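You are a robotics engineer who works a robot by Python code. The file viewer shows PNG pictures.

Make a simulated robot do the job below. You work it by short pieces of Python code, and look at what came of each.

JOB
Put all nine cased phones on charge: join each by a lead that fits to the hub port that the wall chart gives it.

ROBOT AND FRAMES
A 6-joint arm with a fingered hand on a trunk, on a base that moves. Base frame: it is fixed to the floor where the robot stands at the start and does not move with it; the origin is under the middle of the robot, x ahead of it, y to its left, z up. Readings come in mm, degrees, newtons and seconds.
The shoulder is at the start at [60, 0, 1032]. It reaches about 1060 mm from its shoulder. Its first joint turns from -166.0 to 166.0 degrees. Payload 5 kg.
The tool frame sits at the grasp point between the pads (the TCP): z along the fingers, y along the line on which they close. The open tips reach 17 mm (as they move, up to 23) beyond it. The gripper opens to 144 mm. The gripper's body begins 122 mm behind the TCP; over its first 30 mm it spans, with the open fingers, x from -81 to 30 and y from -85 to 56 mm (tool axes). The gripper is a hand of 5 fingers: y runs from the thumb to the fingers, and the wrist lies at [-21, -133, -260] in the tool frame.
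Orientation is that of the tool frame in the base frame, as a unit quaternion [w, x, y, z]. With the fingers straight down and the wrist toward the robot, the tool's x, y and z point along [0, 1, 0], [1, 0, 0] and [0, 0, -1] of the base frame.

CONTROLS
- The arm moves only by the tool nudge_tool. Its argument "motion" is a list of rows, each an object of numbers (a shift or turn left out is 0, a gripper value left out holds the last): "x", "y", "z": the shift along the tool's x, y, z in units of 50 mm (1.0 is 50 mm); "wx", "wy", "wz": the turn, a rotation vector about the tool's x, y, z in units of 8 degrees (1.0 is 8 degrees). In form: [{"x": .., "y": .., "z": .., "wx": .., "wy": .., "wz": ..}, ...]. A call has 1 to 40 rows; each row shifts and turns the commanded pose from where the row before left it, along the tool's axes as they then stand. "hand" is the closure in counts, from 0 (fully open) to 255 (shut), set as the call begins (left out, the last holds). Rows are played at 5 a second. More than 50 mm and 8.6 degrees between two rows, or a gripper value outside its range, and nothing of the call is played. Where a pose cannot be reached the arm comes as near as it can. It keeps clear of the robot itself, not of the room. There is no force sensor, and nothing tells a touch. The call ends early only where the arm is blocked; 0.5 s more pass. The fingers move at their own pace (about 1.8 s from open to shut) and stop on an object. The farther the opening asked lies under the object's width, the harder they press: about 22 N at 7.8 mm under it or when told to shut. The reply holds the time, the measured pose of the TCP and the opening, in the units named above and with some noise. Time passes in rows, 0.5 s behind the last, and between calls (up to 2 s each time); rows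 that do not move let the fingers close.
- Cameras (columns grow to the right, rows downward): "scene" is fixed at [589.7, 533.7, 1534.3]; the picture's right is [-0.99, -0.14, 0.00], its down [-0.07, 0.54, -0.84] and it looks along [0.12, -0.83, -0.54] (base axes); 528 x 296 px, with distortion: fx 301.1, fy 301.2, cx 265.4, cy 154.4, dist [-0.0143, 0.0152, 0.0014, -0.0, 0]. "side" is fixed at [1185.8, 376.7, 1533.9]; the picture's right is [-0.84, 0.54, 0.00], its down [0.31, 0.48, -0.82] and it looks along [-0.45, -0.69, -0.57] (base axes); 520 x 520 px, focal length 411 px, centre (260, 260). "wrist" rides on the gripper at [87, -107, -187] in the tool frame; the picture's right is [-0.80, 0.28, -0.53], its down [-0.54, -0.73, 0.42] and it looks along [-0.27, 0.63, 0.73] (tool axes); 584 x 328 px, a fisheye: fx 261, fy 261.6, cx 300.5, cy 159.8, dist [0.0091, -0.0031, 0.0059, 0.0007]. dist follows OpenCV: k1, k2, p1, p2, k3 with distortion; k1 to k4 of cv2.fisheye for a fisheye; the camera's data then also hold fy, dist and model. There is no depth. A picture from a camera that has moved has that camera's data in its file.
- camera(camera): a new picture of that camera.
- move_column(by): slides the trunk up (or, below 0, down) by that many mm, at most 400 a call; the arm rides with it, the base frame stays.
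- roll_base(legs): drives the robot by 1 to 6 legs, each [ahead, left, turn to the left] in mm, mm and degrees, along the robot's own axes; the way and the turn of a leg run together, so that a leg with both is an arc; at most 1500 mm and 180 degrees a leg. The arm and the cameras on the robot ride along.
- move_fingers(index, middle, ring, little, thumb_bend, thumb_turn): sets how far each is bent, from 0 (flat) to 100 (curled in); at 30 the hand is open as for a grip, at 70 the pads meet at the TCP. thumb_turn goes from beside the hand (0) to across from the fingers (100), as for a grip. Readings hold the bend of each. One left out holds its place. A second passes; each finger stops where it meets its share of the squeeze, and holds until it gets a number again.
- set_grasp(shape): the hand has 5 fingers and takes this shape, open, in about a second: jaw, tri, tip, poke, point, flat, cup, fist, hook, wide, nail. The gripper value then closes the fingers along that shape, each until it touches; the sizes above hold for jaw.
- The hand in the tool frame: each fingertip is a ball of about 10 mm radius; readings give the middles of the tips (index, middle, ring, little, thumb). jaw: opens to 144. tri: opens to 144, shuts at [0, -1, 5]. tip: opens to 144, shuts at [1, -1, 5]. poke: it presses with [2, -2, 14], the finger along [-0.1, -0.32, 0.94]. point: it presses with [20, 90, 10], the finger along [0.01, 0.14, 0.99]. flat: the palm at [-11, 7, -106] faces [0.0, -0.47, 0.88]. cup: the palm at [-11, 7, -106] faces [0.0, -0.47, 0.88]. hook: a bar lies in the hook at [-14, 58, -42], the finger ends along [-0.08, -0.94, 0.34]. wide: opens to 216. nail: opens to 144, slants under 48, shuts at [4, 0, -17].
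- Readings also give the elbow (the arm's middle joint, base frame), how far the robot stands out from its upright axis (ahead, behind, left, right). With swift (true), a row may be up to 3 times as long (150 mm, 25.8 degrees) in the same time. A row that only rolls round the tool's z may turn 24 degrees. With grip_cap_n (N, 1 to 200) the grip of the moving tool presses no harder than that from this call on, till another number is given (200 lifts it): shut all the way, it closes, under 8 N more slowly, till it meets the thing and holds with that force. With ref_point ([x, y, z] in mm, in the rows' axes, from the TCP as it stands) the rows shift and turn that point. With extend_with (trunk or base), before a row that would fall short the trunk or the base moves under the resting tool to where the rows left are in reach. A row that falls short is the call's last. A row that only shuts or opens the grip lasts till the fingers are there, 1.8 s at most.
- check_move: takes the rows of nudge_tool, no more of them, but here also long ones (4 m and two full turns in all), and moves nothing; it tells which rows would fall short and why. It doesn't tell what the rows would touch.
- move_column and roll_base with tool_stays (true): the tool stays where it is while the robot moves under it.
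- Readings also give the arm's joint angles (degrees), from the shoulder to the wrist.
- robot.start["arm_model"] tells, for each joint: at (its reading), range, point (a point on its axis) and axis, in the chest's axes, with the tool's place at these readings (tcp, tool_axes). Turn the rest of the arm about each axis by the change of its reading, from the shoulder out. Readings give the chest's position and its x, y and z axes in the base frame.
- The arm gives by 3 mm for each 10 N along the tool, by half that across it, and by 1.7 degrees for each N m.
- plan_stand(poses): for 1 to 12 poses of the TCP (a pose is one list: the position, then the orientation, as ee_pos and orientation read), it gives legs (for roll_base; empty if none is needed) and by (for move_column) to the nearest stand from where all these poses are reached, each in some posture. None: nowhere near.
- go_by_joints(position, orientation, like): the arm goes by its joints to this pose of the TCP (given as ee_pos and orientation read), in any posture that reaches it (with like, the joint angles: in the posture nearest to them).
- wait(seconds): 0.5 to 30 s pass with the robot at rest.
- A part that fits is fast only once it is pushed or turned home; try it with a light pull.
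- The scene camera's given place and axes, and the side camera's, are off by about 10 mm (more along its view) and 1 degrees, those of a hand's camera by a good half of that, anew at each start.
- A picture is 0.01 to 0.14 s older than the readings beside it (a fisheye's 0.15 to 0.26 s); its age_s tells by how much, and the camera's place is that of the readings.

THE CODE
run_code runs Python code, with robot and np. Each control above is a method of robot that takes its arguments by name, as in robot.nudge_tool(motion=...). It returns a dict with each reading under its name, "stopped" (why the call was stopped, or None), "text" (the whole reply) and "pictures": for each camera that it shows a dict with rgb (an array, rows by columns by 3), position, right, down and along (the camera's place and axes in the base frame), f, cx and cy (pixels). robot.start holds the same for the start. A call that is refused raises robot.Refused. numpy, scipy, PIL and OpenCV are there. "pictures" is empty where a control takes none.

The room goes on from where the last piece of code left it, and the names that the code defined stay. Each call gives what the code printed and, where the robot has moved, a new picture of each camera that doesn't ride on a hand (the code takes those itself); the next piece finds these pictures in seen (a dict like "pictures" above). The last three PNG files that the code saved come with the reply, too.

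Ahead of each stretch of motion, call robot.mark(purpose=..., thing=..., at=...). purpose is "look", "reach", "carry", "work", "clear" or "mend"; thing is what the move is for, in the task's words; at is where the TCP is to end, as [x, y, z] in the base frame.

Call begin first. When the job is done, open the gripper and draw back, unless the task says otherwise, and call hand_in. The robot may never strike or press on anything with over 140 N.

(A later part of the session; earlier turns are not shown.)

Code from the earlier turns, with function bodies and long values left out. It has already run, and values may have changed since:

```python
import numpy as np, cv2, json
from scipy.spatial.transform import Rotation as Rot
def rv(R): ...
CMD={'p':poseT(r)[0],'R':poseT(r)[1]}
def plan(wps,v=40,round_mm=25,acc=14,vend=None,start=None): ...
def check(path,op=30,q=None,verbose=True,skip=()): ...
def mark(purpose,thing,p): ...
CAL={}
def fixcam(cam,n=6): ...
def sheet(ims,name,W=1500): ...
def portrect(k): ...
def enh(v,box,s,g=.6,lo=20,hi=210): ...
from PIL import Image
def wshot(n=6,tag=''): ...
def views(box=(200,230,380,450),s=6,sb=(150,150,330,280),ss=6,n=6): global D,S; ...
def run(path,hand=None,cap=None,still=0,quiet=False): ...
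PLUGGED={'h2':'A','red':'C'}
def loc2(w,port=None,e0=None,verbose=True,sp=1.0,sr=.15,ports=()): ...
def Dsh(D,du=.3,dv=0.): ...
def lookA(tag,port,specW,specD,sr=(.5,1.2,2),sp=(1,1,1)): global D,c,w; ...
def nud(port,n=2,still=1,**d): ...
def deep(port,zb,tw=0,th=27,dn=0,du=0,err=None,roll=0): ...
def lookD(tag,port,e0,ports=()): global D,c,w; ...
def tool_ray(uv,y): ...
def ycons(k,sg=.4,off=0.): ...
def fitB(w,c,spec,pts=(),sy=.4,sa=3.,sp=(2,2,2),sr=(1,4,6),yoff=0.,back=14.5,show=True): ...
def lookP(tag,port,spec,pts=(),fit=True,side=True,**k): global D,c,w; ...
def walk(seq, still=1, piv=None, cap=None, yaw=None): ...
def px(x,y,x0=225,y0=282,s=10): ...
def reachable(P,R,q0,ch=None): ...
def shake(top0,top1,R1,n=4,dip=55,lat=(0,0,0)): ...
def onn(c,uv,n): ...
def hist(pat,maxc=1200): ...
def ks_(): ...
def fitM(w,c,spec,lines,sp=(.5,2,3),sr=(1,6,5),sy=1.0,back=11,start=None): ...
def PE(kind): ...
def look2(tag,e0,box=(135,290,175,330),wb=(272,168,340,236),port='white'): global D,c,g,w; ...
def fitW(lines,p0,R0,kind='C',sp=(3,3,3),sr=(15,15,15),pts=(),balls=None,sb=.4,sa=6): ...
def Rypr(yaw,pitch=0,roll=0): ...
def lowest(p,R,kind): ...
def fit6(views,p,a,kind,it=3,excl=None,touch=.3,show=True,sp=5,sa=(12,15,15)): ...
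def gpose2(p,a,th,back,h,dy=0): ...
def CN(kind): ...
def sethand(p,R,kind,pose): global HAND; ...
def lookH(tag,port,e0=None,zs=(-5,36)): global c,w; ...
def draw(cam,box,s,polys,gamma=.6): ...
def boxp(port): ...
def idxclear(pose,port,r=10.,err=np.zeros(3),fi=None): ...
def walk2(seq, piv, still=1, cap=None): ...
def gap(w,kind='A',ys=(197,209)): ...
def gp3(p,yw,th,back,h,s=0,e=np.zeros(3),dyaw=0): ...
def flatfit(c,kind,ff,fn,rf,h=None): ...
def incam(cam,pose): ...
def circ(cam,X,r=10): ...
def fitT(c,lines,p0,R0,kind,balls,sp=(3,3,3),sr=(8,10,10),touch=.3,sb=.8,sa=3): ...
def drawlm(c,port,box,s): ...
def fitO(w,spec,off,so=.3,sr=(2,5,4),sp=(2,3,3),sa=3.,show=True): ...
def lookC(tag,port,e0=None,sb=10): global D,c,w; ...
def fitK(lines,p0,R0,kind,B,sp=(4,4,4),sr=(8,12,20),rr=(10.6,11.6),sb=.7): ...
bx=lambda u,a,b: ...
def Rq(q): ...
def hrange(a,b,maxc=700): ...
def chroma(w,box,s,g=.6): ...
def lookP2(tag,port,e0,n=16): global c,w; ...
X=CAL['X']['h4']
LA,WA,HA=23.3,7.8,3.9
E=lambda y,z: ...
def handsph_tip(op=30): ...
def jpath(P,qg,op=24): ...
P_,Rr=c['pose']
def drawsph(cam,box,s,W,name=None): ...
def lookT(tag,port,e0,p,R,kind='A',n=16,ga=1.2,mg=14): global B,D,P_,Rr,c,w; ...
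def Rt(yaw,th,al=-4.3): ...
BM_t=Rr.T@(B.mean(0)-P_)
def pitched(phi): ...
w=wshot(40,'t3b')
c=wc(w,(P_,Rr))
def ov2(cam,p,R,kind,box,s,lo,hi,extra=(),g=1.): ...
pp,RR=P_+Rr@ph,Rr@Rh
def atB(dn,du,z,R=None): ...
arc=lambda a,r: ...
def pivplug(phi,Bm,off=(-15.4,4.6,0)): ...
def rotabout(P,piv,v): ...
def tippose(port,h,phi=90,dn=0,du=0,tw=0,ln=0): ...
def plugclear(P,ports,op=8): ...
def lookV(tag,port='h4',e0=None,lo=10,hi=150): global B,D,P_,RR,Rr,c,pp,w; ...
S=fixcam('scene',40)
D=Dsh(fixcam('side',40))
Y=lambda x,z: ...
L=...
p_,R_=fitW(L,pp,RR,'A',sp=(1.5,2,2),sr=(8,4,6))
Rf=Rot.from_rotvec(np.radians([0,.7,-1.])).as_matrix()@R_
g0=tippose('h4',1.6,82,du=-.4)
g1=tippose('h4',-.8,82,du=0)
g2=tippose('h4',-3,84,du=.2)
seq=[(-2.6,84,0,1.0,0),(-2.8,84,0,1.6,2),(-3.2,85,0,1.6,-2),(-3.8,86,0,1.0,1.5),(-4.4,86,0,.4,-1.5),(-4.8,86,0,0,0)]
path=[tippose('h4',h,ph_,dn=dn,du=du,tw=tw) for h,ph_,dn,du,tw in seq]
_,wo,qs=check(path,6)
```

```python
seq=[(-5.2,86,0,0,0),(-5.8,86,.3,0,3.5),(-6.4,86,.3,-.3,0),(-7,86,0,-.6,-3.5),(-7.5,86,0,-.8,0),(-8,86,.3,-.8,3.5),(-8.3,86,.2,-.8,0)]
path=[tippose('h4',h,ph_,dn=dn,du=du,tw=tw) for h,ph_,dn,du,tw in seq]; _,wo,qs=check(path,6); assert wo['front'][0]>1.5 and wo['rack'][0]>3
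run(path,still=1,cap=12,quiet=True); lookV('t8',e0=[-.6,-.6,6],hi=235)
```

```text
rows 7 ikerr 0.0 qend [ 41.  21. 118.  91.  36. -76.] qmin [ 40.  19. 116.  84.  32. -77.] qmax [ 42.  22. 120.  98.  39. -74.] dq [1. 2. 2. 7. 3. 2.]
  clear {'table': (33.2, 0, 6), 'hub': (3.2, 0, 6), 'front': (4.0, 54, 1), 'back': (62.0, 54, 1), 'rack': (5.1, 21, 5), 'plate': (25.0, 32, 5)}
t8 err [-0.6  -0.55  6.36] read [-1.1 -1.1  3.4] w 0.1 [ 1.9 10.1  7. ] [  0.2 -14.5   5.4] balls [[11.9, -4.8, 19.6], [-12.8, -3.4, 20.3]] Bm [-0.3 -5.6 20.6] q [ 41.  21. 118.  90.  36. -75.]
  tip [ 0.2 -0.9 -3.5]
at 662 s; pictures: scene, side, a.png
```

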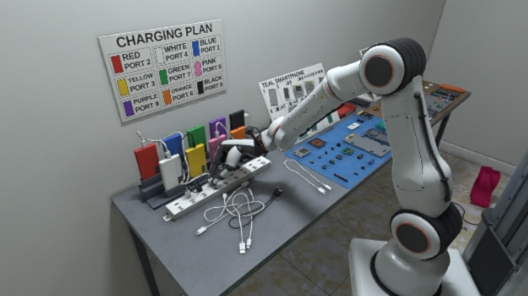

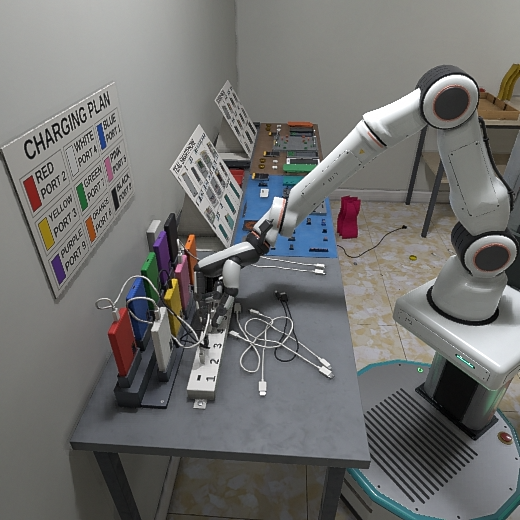

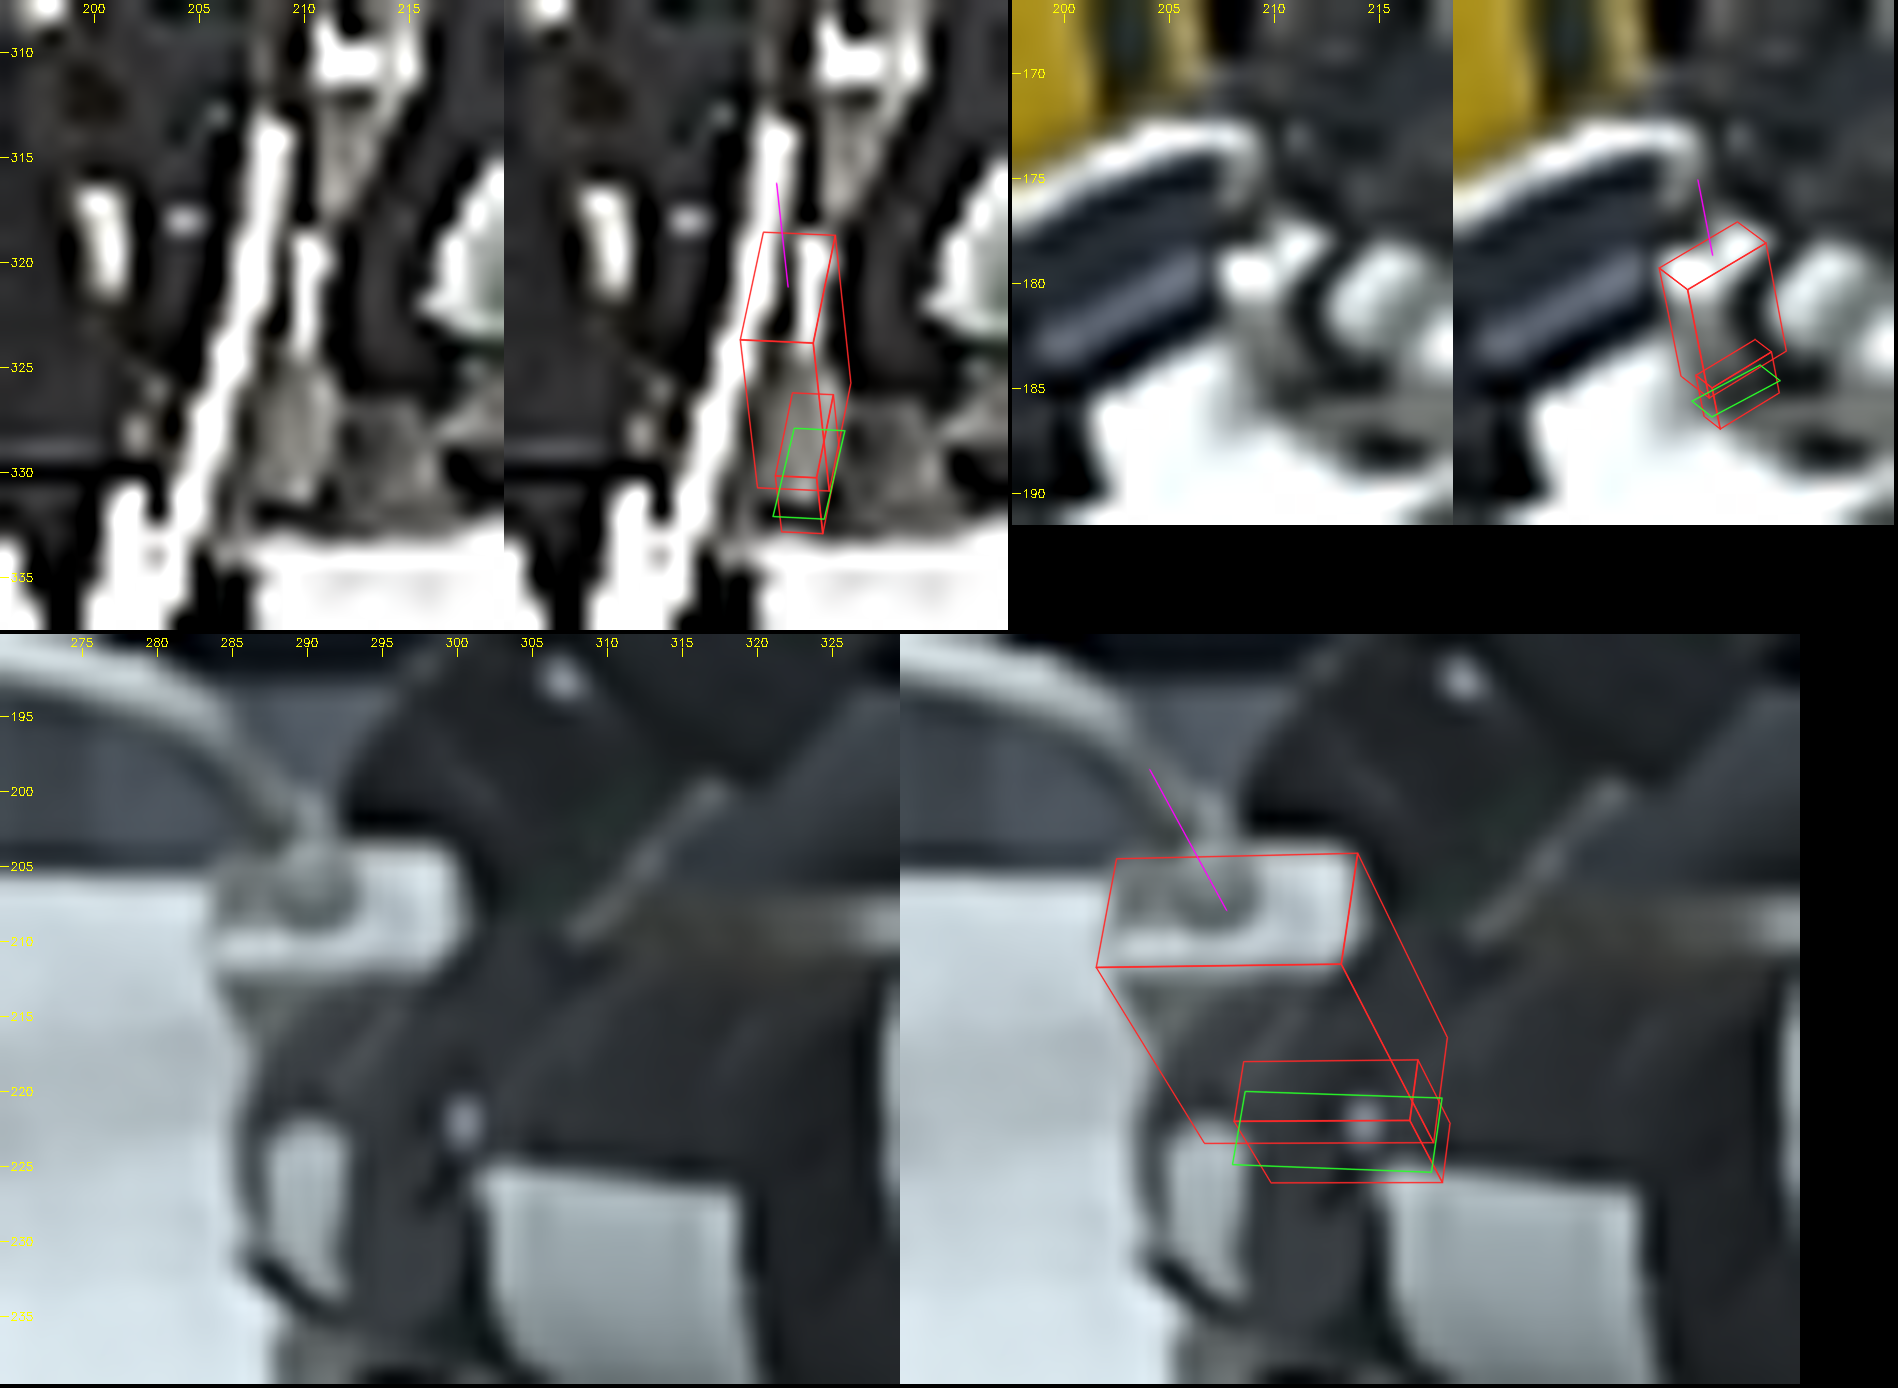

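```python
seq=[(-9,86,0,-.8,-3.5),(-9.7,86,0,-1,0),(-10.4,86,.2,-1.2,3),(-11,86,.2,-1.3,0),(-11.6,86,0,-1.4,-3.5),(-12.2,86,0,-1.4,0),(-12.6,86,.2,-1.4,3),(-13,86,0,-1.4,0)]
path=[tippose('h4',h,ph_,dn=dn,du=du,tw=tw) for h,ph_,dn,du,tw in seq]; _,wo,qs=check(path,6); assert wo['front'][0]>1.5 and wo['rack'][0]>2
run(path,still=1,quiet=True); lookV('t9',e0=[-.6,-.6,6],hi=235)
```

```text
rows 8 ikerr 0.0 qend [ 41.  22. 118.  92.  36. -77.] qmin [ 40.  20. 116.  86.  32. -79.] qmax [ 42.  23. 120.  98.  39. -75.] dq [1. 1. 2. 7. 3. 2.]
  clear {'table': (28.5, 0, 7), 'hub': (-1.5, 0, 7), 'front': (4.9, 54, 2), 'back': (62.9, 54, 2), 'rack': (3.6, 21, 6), 'plate': (20.4, 32, 7)}
t9 err [-0.84 -0.39  7.61] read [-0.4 -2.3  5.3] w 0.1 [ 1.9 10.1  7. ] [ -0.1 -13.2   4.9] balls [[11.4, -5.2, 16.2], [-12.1, -4.6, 17.0]] Bm [-0.8 -6.1 17.1] q [ 41.  21. 118.  90.  36. -76.]
  tip [-0.2 -1.3 -7. ]
at 664 s; pictures: scene, side, a.png
```

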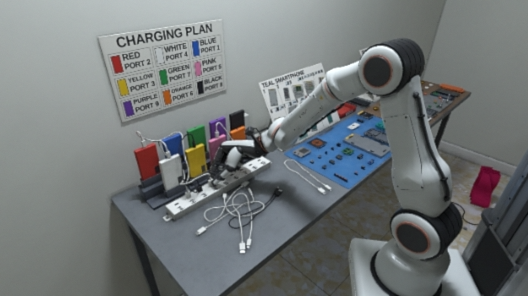

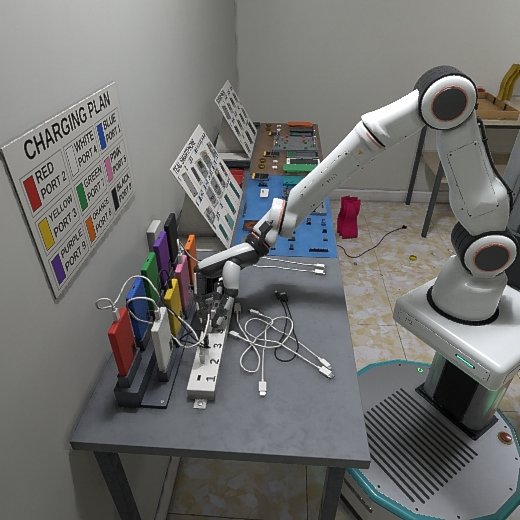

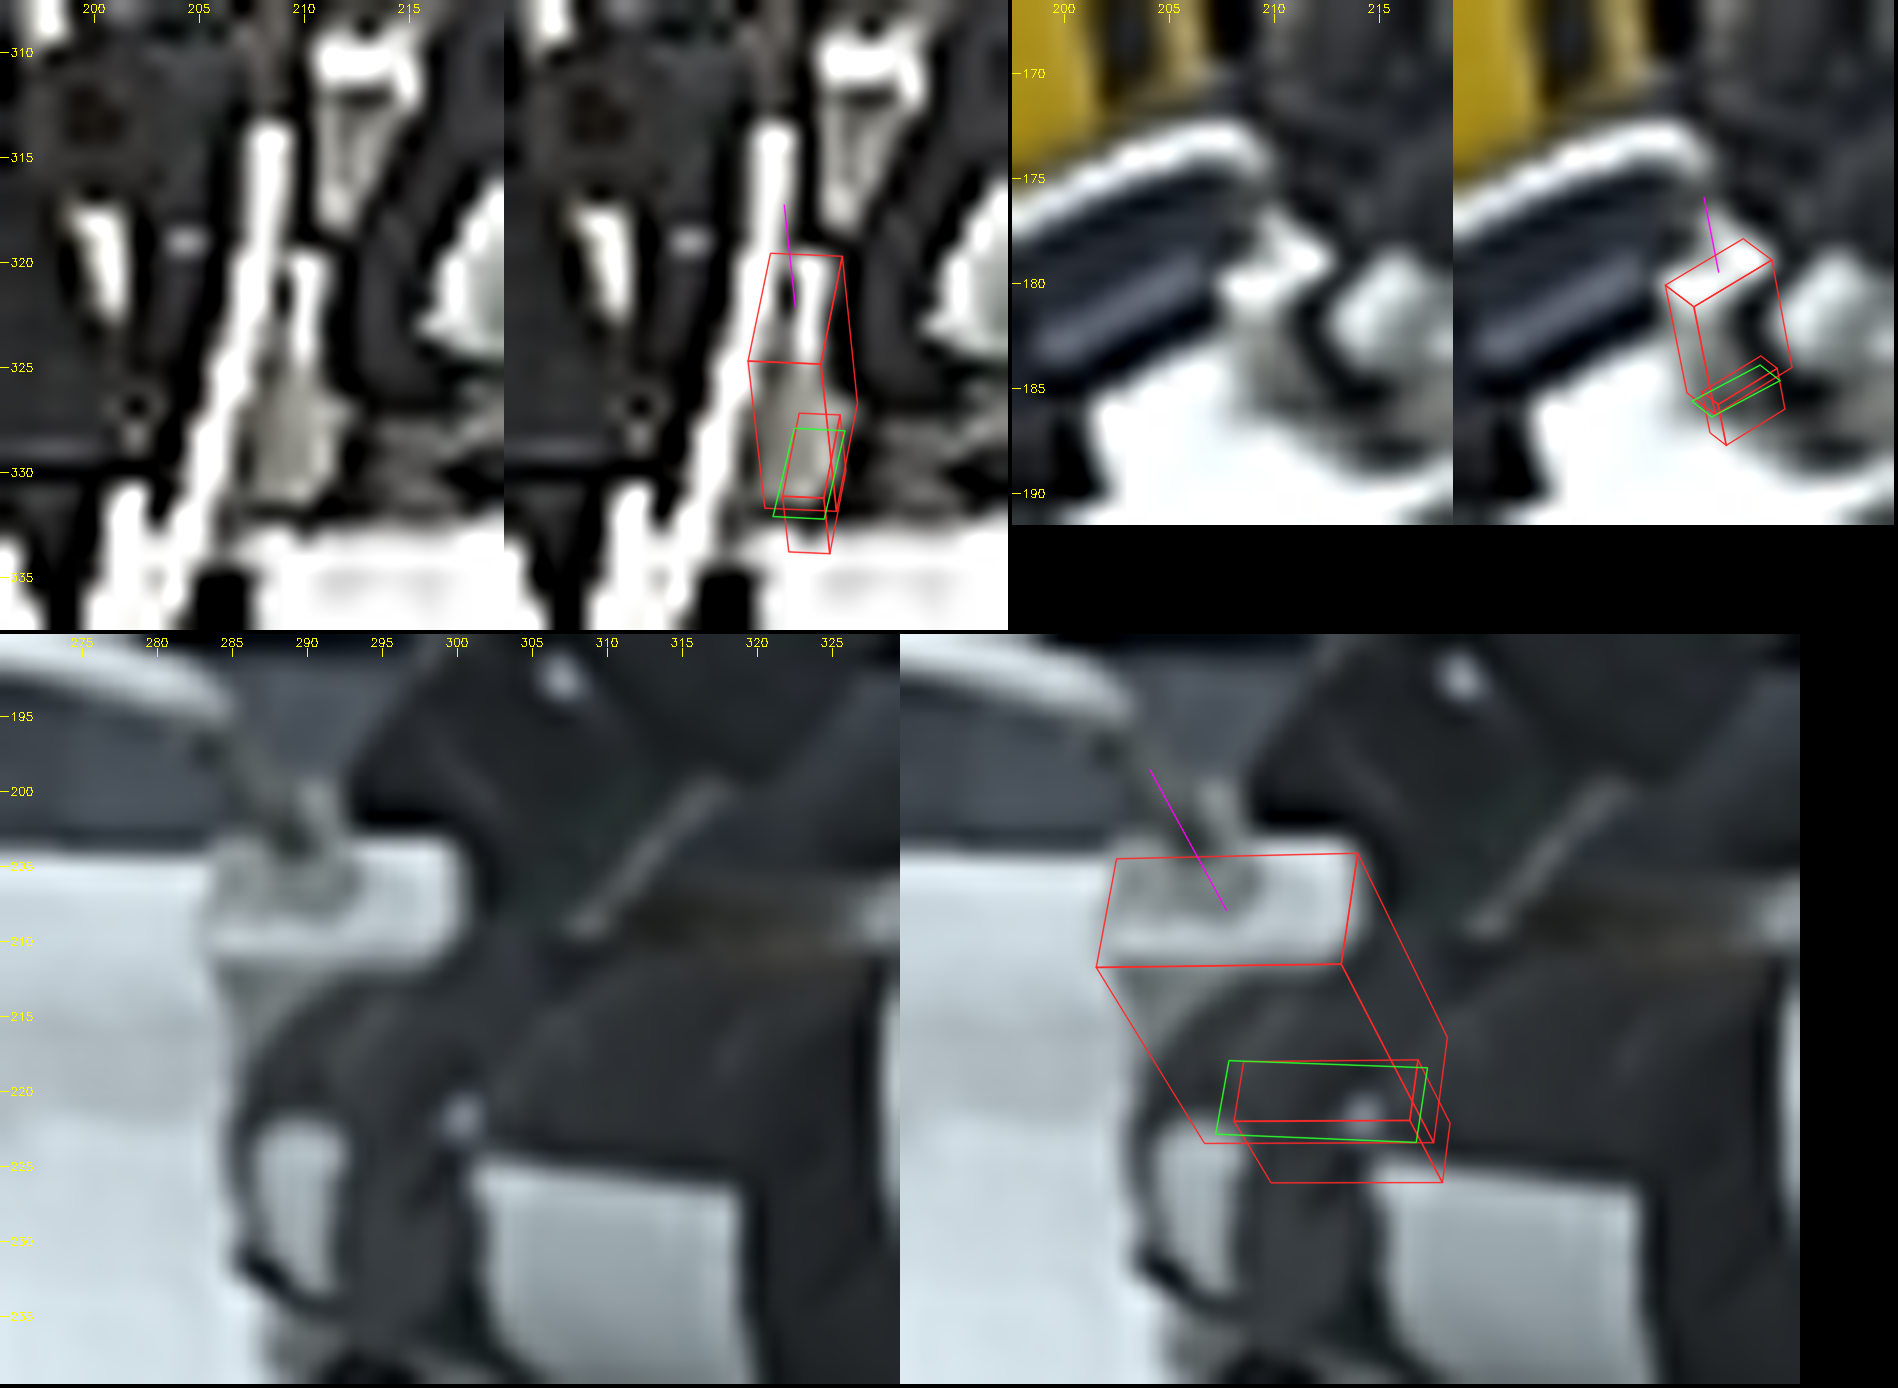

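```python
seq=[(-13.7,86,0,-1.4,-3.5),(-14.4,86,0,-1.4,0),(-15,86,.2,-1.4,2.5),(-15.6,86,.2,-1.4,0),(-16.1,86,0,-1.4,-3.5),(-16.5,86,0,-1.4,0),(-16.8,86,.2,-1.4,2.5),(-17,86,0,-1.4,0)]
path=[tippose('h4',h,ph_,dn=dn,du=du,tw=tw) for h,ph_,dn,du,tw in seq]; _,wo,qs=check(path,6); assert wo['front'][0]>1.5 and wo['rack'][0]>2
run(path,still=1,quiet=True); lookV('t10',e0=[-.6,-.6,8.5],hi=235)
ph5=CAL['X']['h5']; sheet([ov2(D,X,pitched(90),'A',(200,306,220,336),24,10,235),ov2(D,ph5,pitched(90),'A',(200,306,220,336),24,10,235)],'b.png',1990)
```

```text
rows 8 ikerr 0.0 qend [ 41.  22. 118.  93.  36. -78.] qmin [ 40.  20. 116.  88.  33. -80.] qmax [ 42.  23. 120.  99.  38. -76.] dq [1. 1. 2. 7. 3. 2.]
  clear {'table': (24.5, 0, 7), 'hub': (-5.5, 0, 7), 'front': (5.6, 54, 2), 'back': (63.6, 54, 2), 'rack': (3.3, 21, 6), 'plate': (16.3, 32, 6)}
t10 err [-1.13 -0.61  9.14] read [ 0.7 -1.6  6.6] w 0.1 [ 1.9 10.1  7. ] [  1.3 -14.5   4.6] balls [[11.1, -5.4, 13.7], [-13.5, -3.9, 15.7]] Bm [-1.1 -6.3 14.6] q [ 42.  22. 118.  91.  36. -76.]
  tip [-0.5 -1.7 -9.5]
at 666 s; pictures: scene, side, a.png, b.png
```

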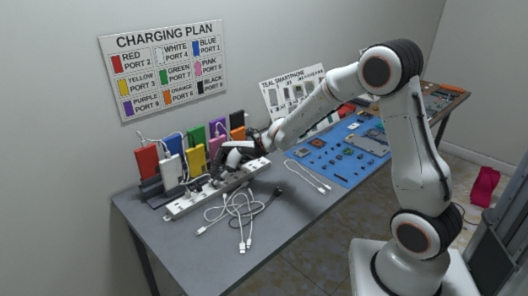

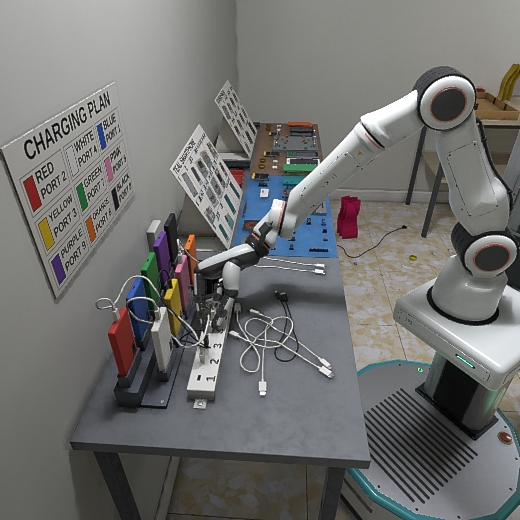

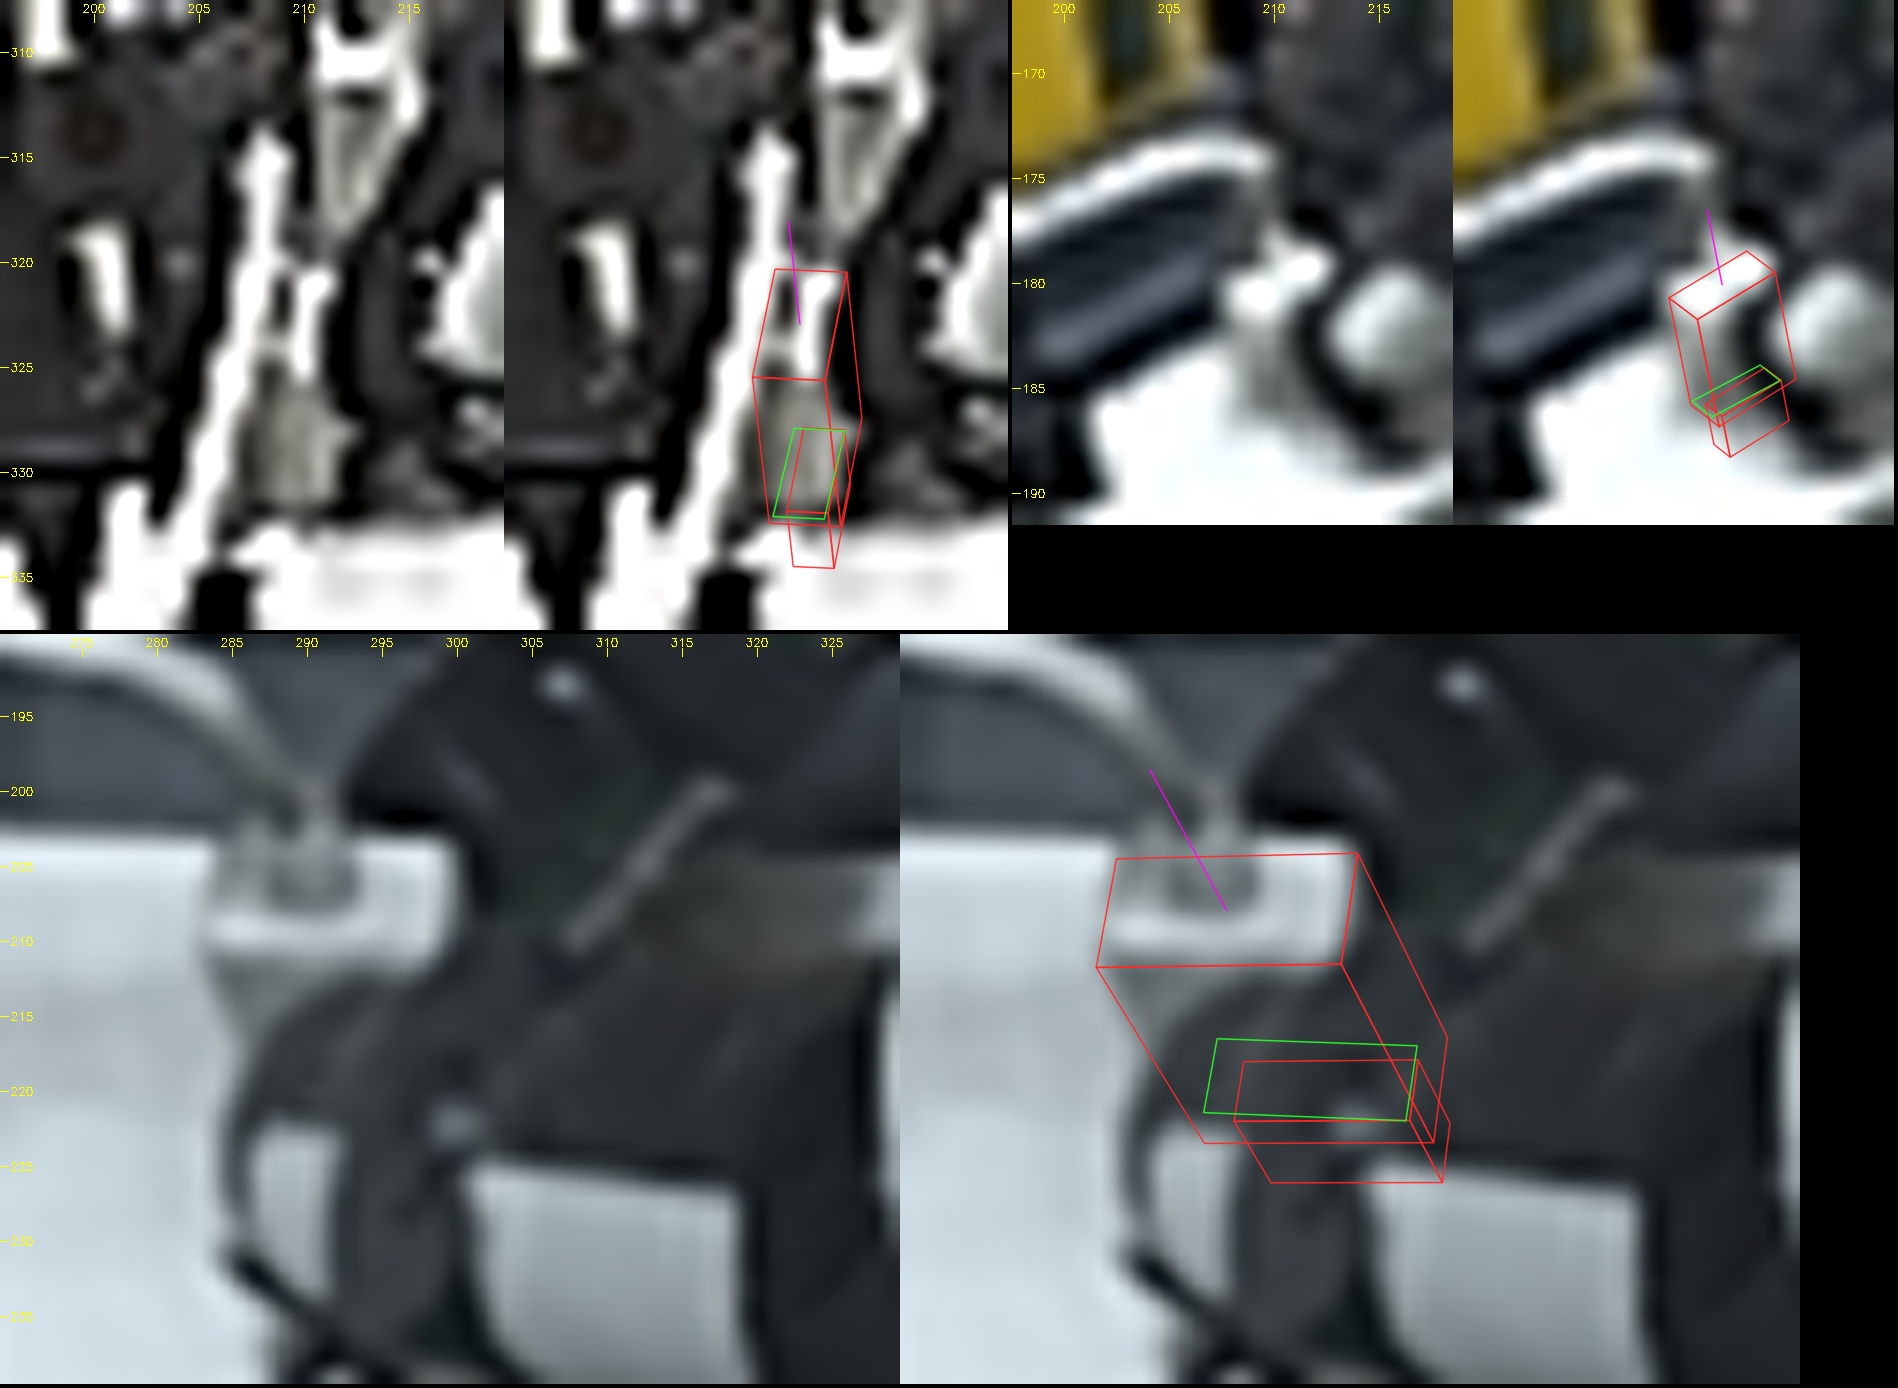

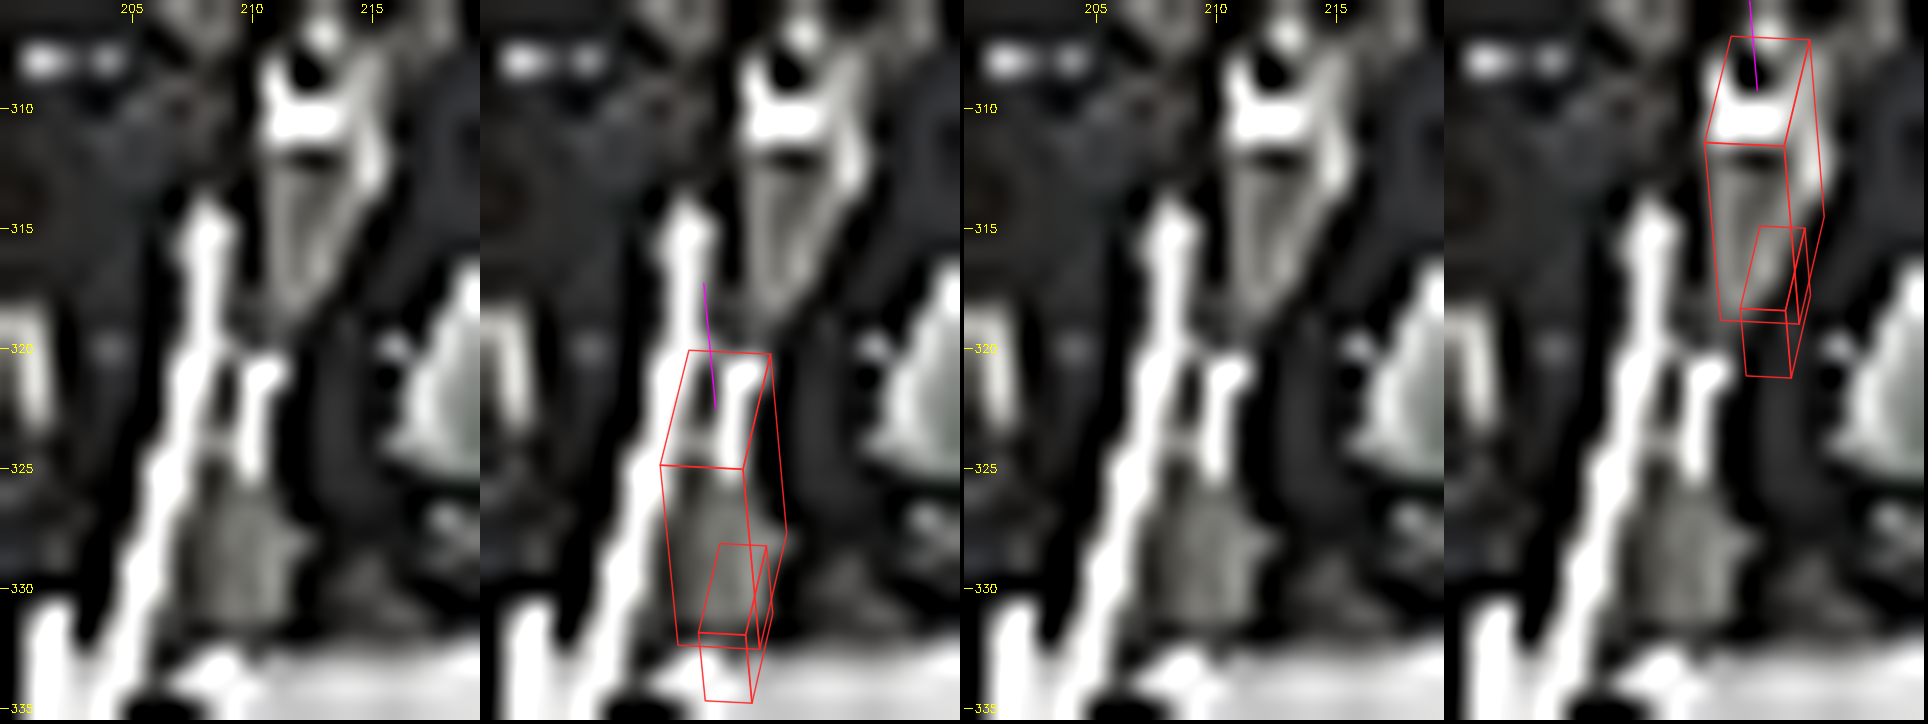

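```python
Da,Sa=Dsh(fixcam('side',40)),fixcam('scene',40); wa=w; ca=c
seq=[(-17.6,86,0,-1.2,-3.5),(-18.2,86,0,-1.0,0),(-18.7,86,.2,-1.0,2.5),(-19.1,86,0,-1.2,-2),(-19.3,86,0,-1.4,0)]
path=[tippose('h4',h,ph_,dn=dn,du=du,tw=tw) for h,ph_,dn,du,tw in seq]; _,wo,qs=check(path,6); assert wo['front'][0]>1.5 and wo['rack'][0]>2
run(path,still=1,quiet=True); lookV('t11',e0=[-1,-.6,10.5],hi=235)
Db,Sb=Dsh(fixcam('side',40)),fixcam('scene',40)
def homeov(cam,box,s): im=ov2(cam,X,pitched(90),'A',box,s,10,235); return im[:,im.shape[1]//2:]
sheet([homeov(Da,(203,316,215,336),26),homeov(Db,(203,316,215,336),26),homeov(Sa,(204,174,217,190),32),homeov(Sb,(204,174,217,190),32),homeov(ca,(278,196,306,224),24),homeov(c,(278,196,306,224),24)],'a.png',1600)
```

```text
rows 5 ikerr 0.0 qend [ 41.  22. 118.  93.  36. -78.] qmin [ 40.  21. 116.  88.  33. -80.] qmax [ 42.  23. 120. 100.  38. -77.] dq [1. 2. 3. 9. 4. 3.]
  clear {'table': (22.2, 0, 4), 'hub': (-7.8, 0, 4), 'front': (5.6, 54, 2), 'back': (63.6, 54, 2), 'rack': (3.3, 21, 2), 'plate': (14.2, 32, 4)}
t11 err [ 0.32 -1.42  9.7 ] read [-0.  -1.4  8.3] w 0.1 [3.1 9.8 5.4] [  1.3 -14.5   4.6] balls [[12.4, -6.6, 14.0], [-11.9, -4.5, 14.0]] Bm [ 0.4 -7.1 12.9] q [ 41.  22. 118.  93.  36. -78.]
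  tip [  1.1  -2.3 -11.1]
at 668 s; pictures: scene, side, a.png
```

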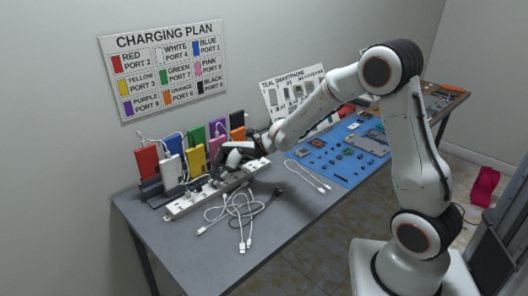

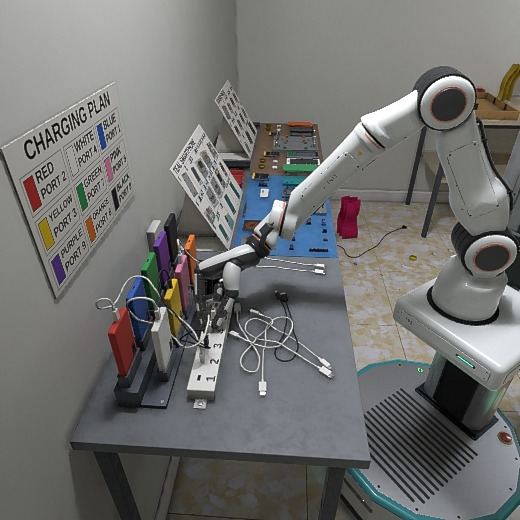

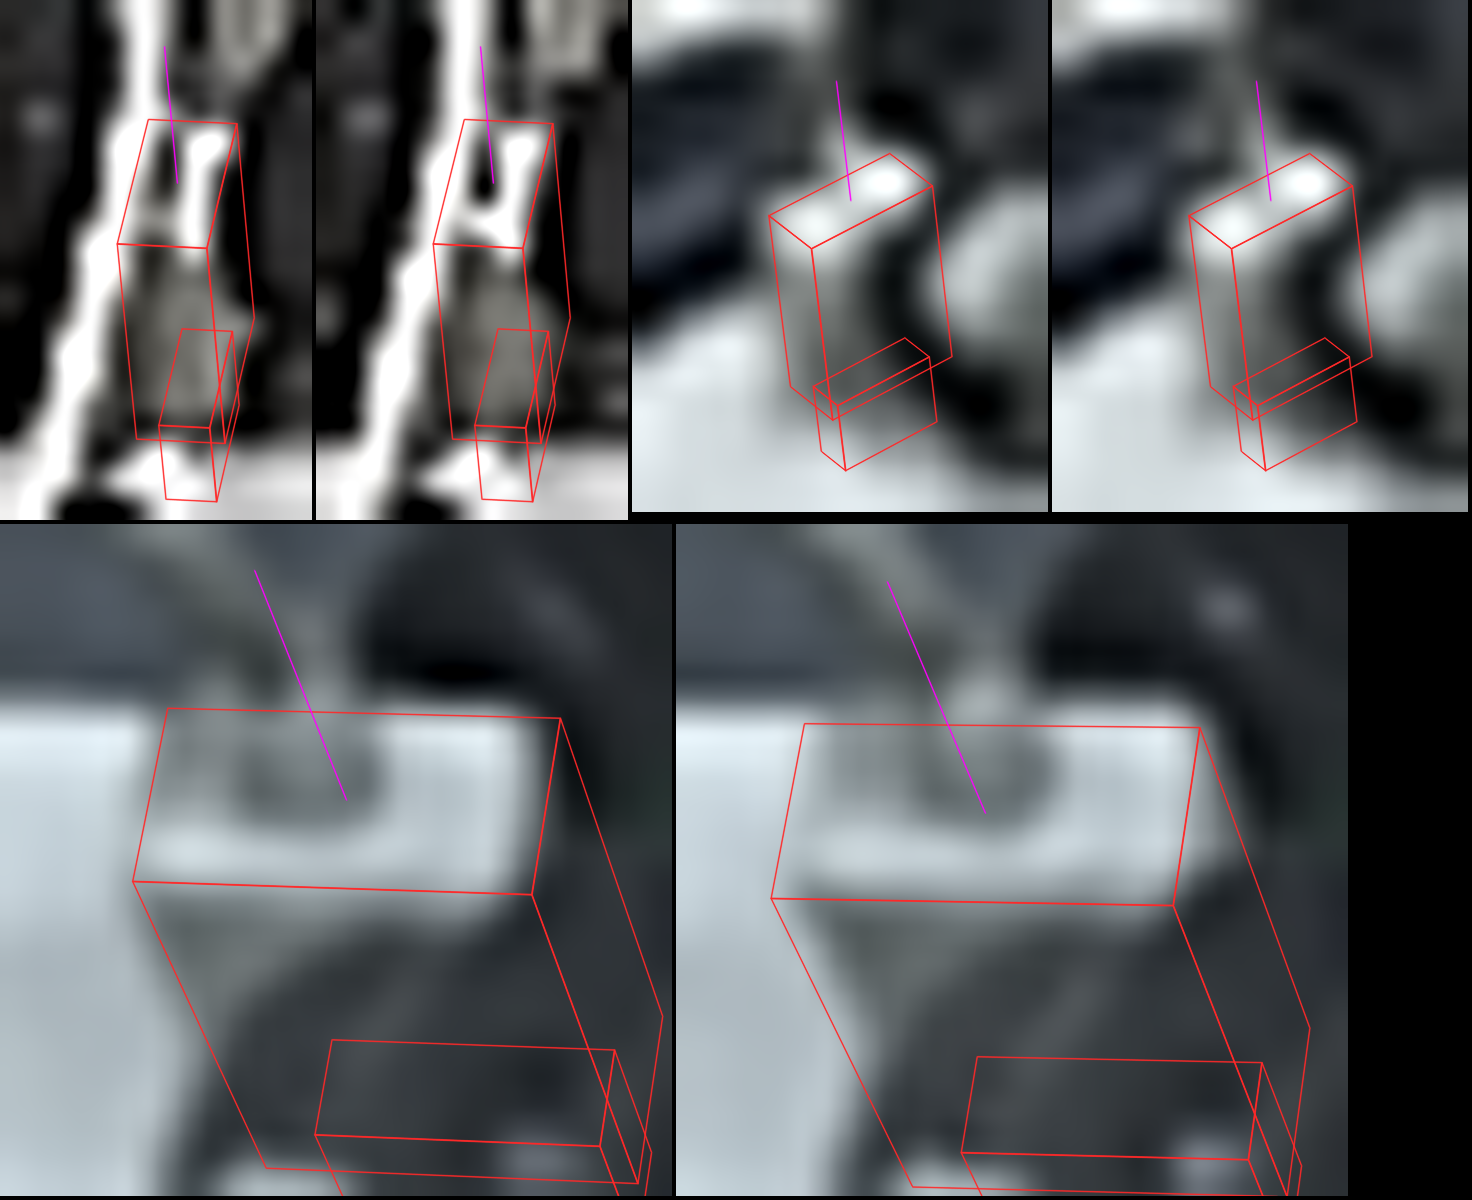

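```python
p0,R0=CMD['p'].copy(),CMD['R'].copy()
mark('work','light pull on the plug in port 4',p0+[0,0,10.5])
run([(p0+[0,0,z],R0) for z in(3.5,7,9.5,10.7)],still=1)
Dc,Sc=Dsh(fixcam('side',40)),fixcam('scene',40)
sheet([homeov(Db,(203,316,215,336),26),homeov(Dc,(203,316,215,336),26),homeov(Sb,(204,174,217,190),32),homeov(Sc,(204,174,217,190),32)],'a.png',1600)
```

```text
t 669.1 at [865.95 329.9  888.  ] err [-0.68 -0.29 -0.91] rot [-0.06 -0.1  -0.28] w 0.2 tips [2.4, 10.7, 7.0] [-0.8, -14.5, 4.6] q [ 41.  21. 118.  92.  36. -76.] cz 1032.5
at 669 s; pictures: scene, side, a.png
```

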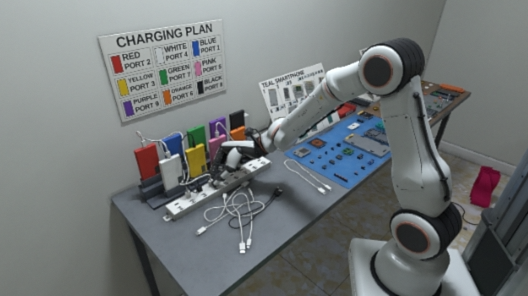

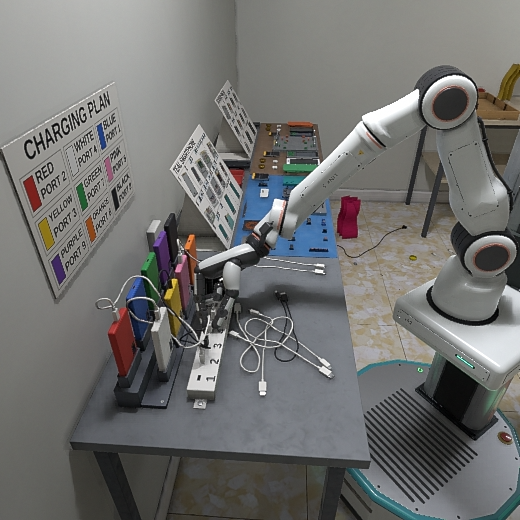

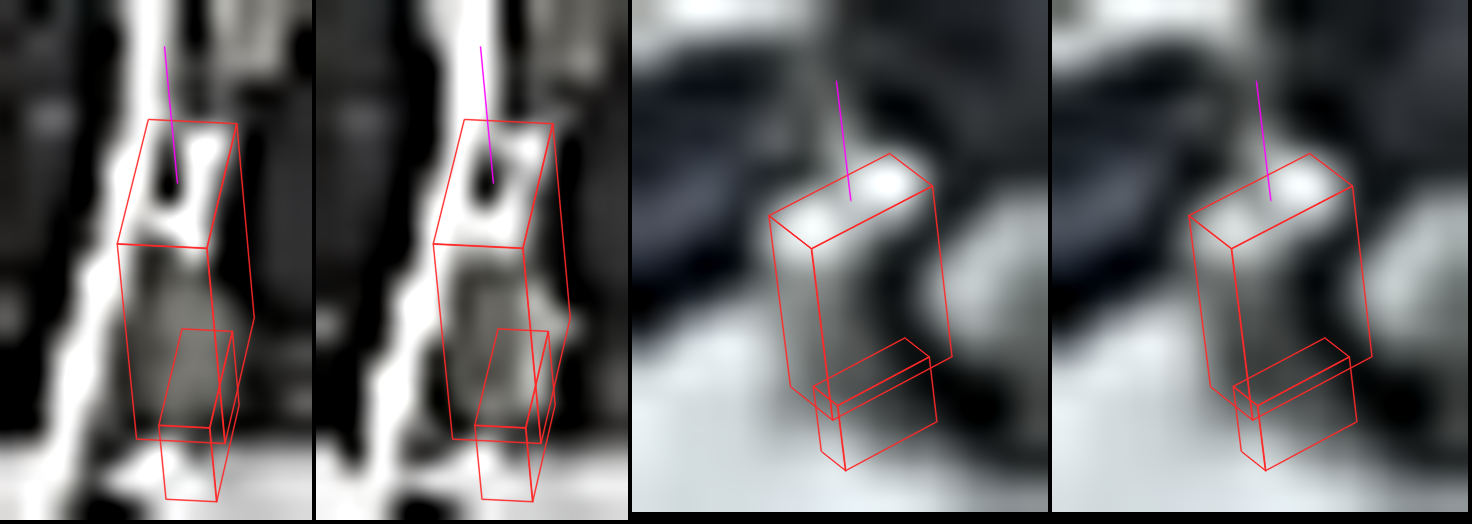

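```python
PLUGGED['h4']='A'
p0,R0=CMD['p'].copy(),CMD['R'].copy(); g=(np.array([770,350,1015.]),Rt(93,32,0))
path=plan([(p0+[-2,2,30],R0),(p0+[-12,8,85],R0),g],v=34,acc=9,round_mm=20); _,wo,qs=check(path,18); assert wo['front'][0]>3
mark('clear','plug in port 4',g[0]); run([(p0+[0,0,-1],R0)],hand=225,cap=5,still=1,quiet=True); run(path,still=1)
w=wshot(16,'o2'); views(box=(130,230,350,420),s=7,sb=(130,105,300,265),ss=8,n=20)
Image.fromarray(enh(w,(40,0,560,328),3.4,g=.8)).save('c.png')
```

```text
rows 9 ikerr 0.0 qend [ 37.  -3. 122.  45.  39. -42.] qmin [ 37.  -3. 118.  45.  35. -74.] qmax [ 41.  20. 122.  90.  39. -42.] dq [1. 4. 1. 9. 1. 7.]
  clear {'table': (40.6, 0, 0), 'hub': (10.6, 0, 0), 'front': (10.1, 54, 0), 'back': (68.1, 54, 0), 'rack': (13.2, 21, 0), 'plate': (32.7, 32, 0)}
t 672.9 at [ 768.27  348.94 1016.1 ] err [-1.73 -1.06  1.1 ] rot [-0.06 -0.12 -0.25] w 19.5 tips [1.1, 19.2, 5.7] [-0.4, -20.2, 3.7] q [ 37.  -4. 122.  45.  39. -42.] cz 1032.5
at 673 s; pictures: scene, side, a.png, b.png, c.png
```

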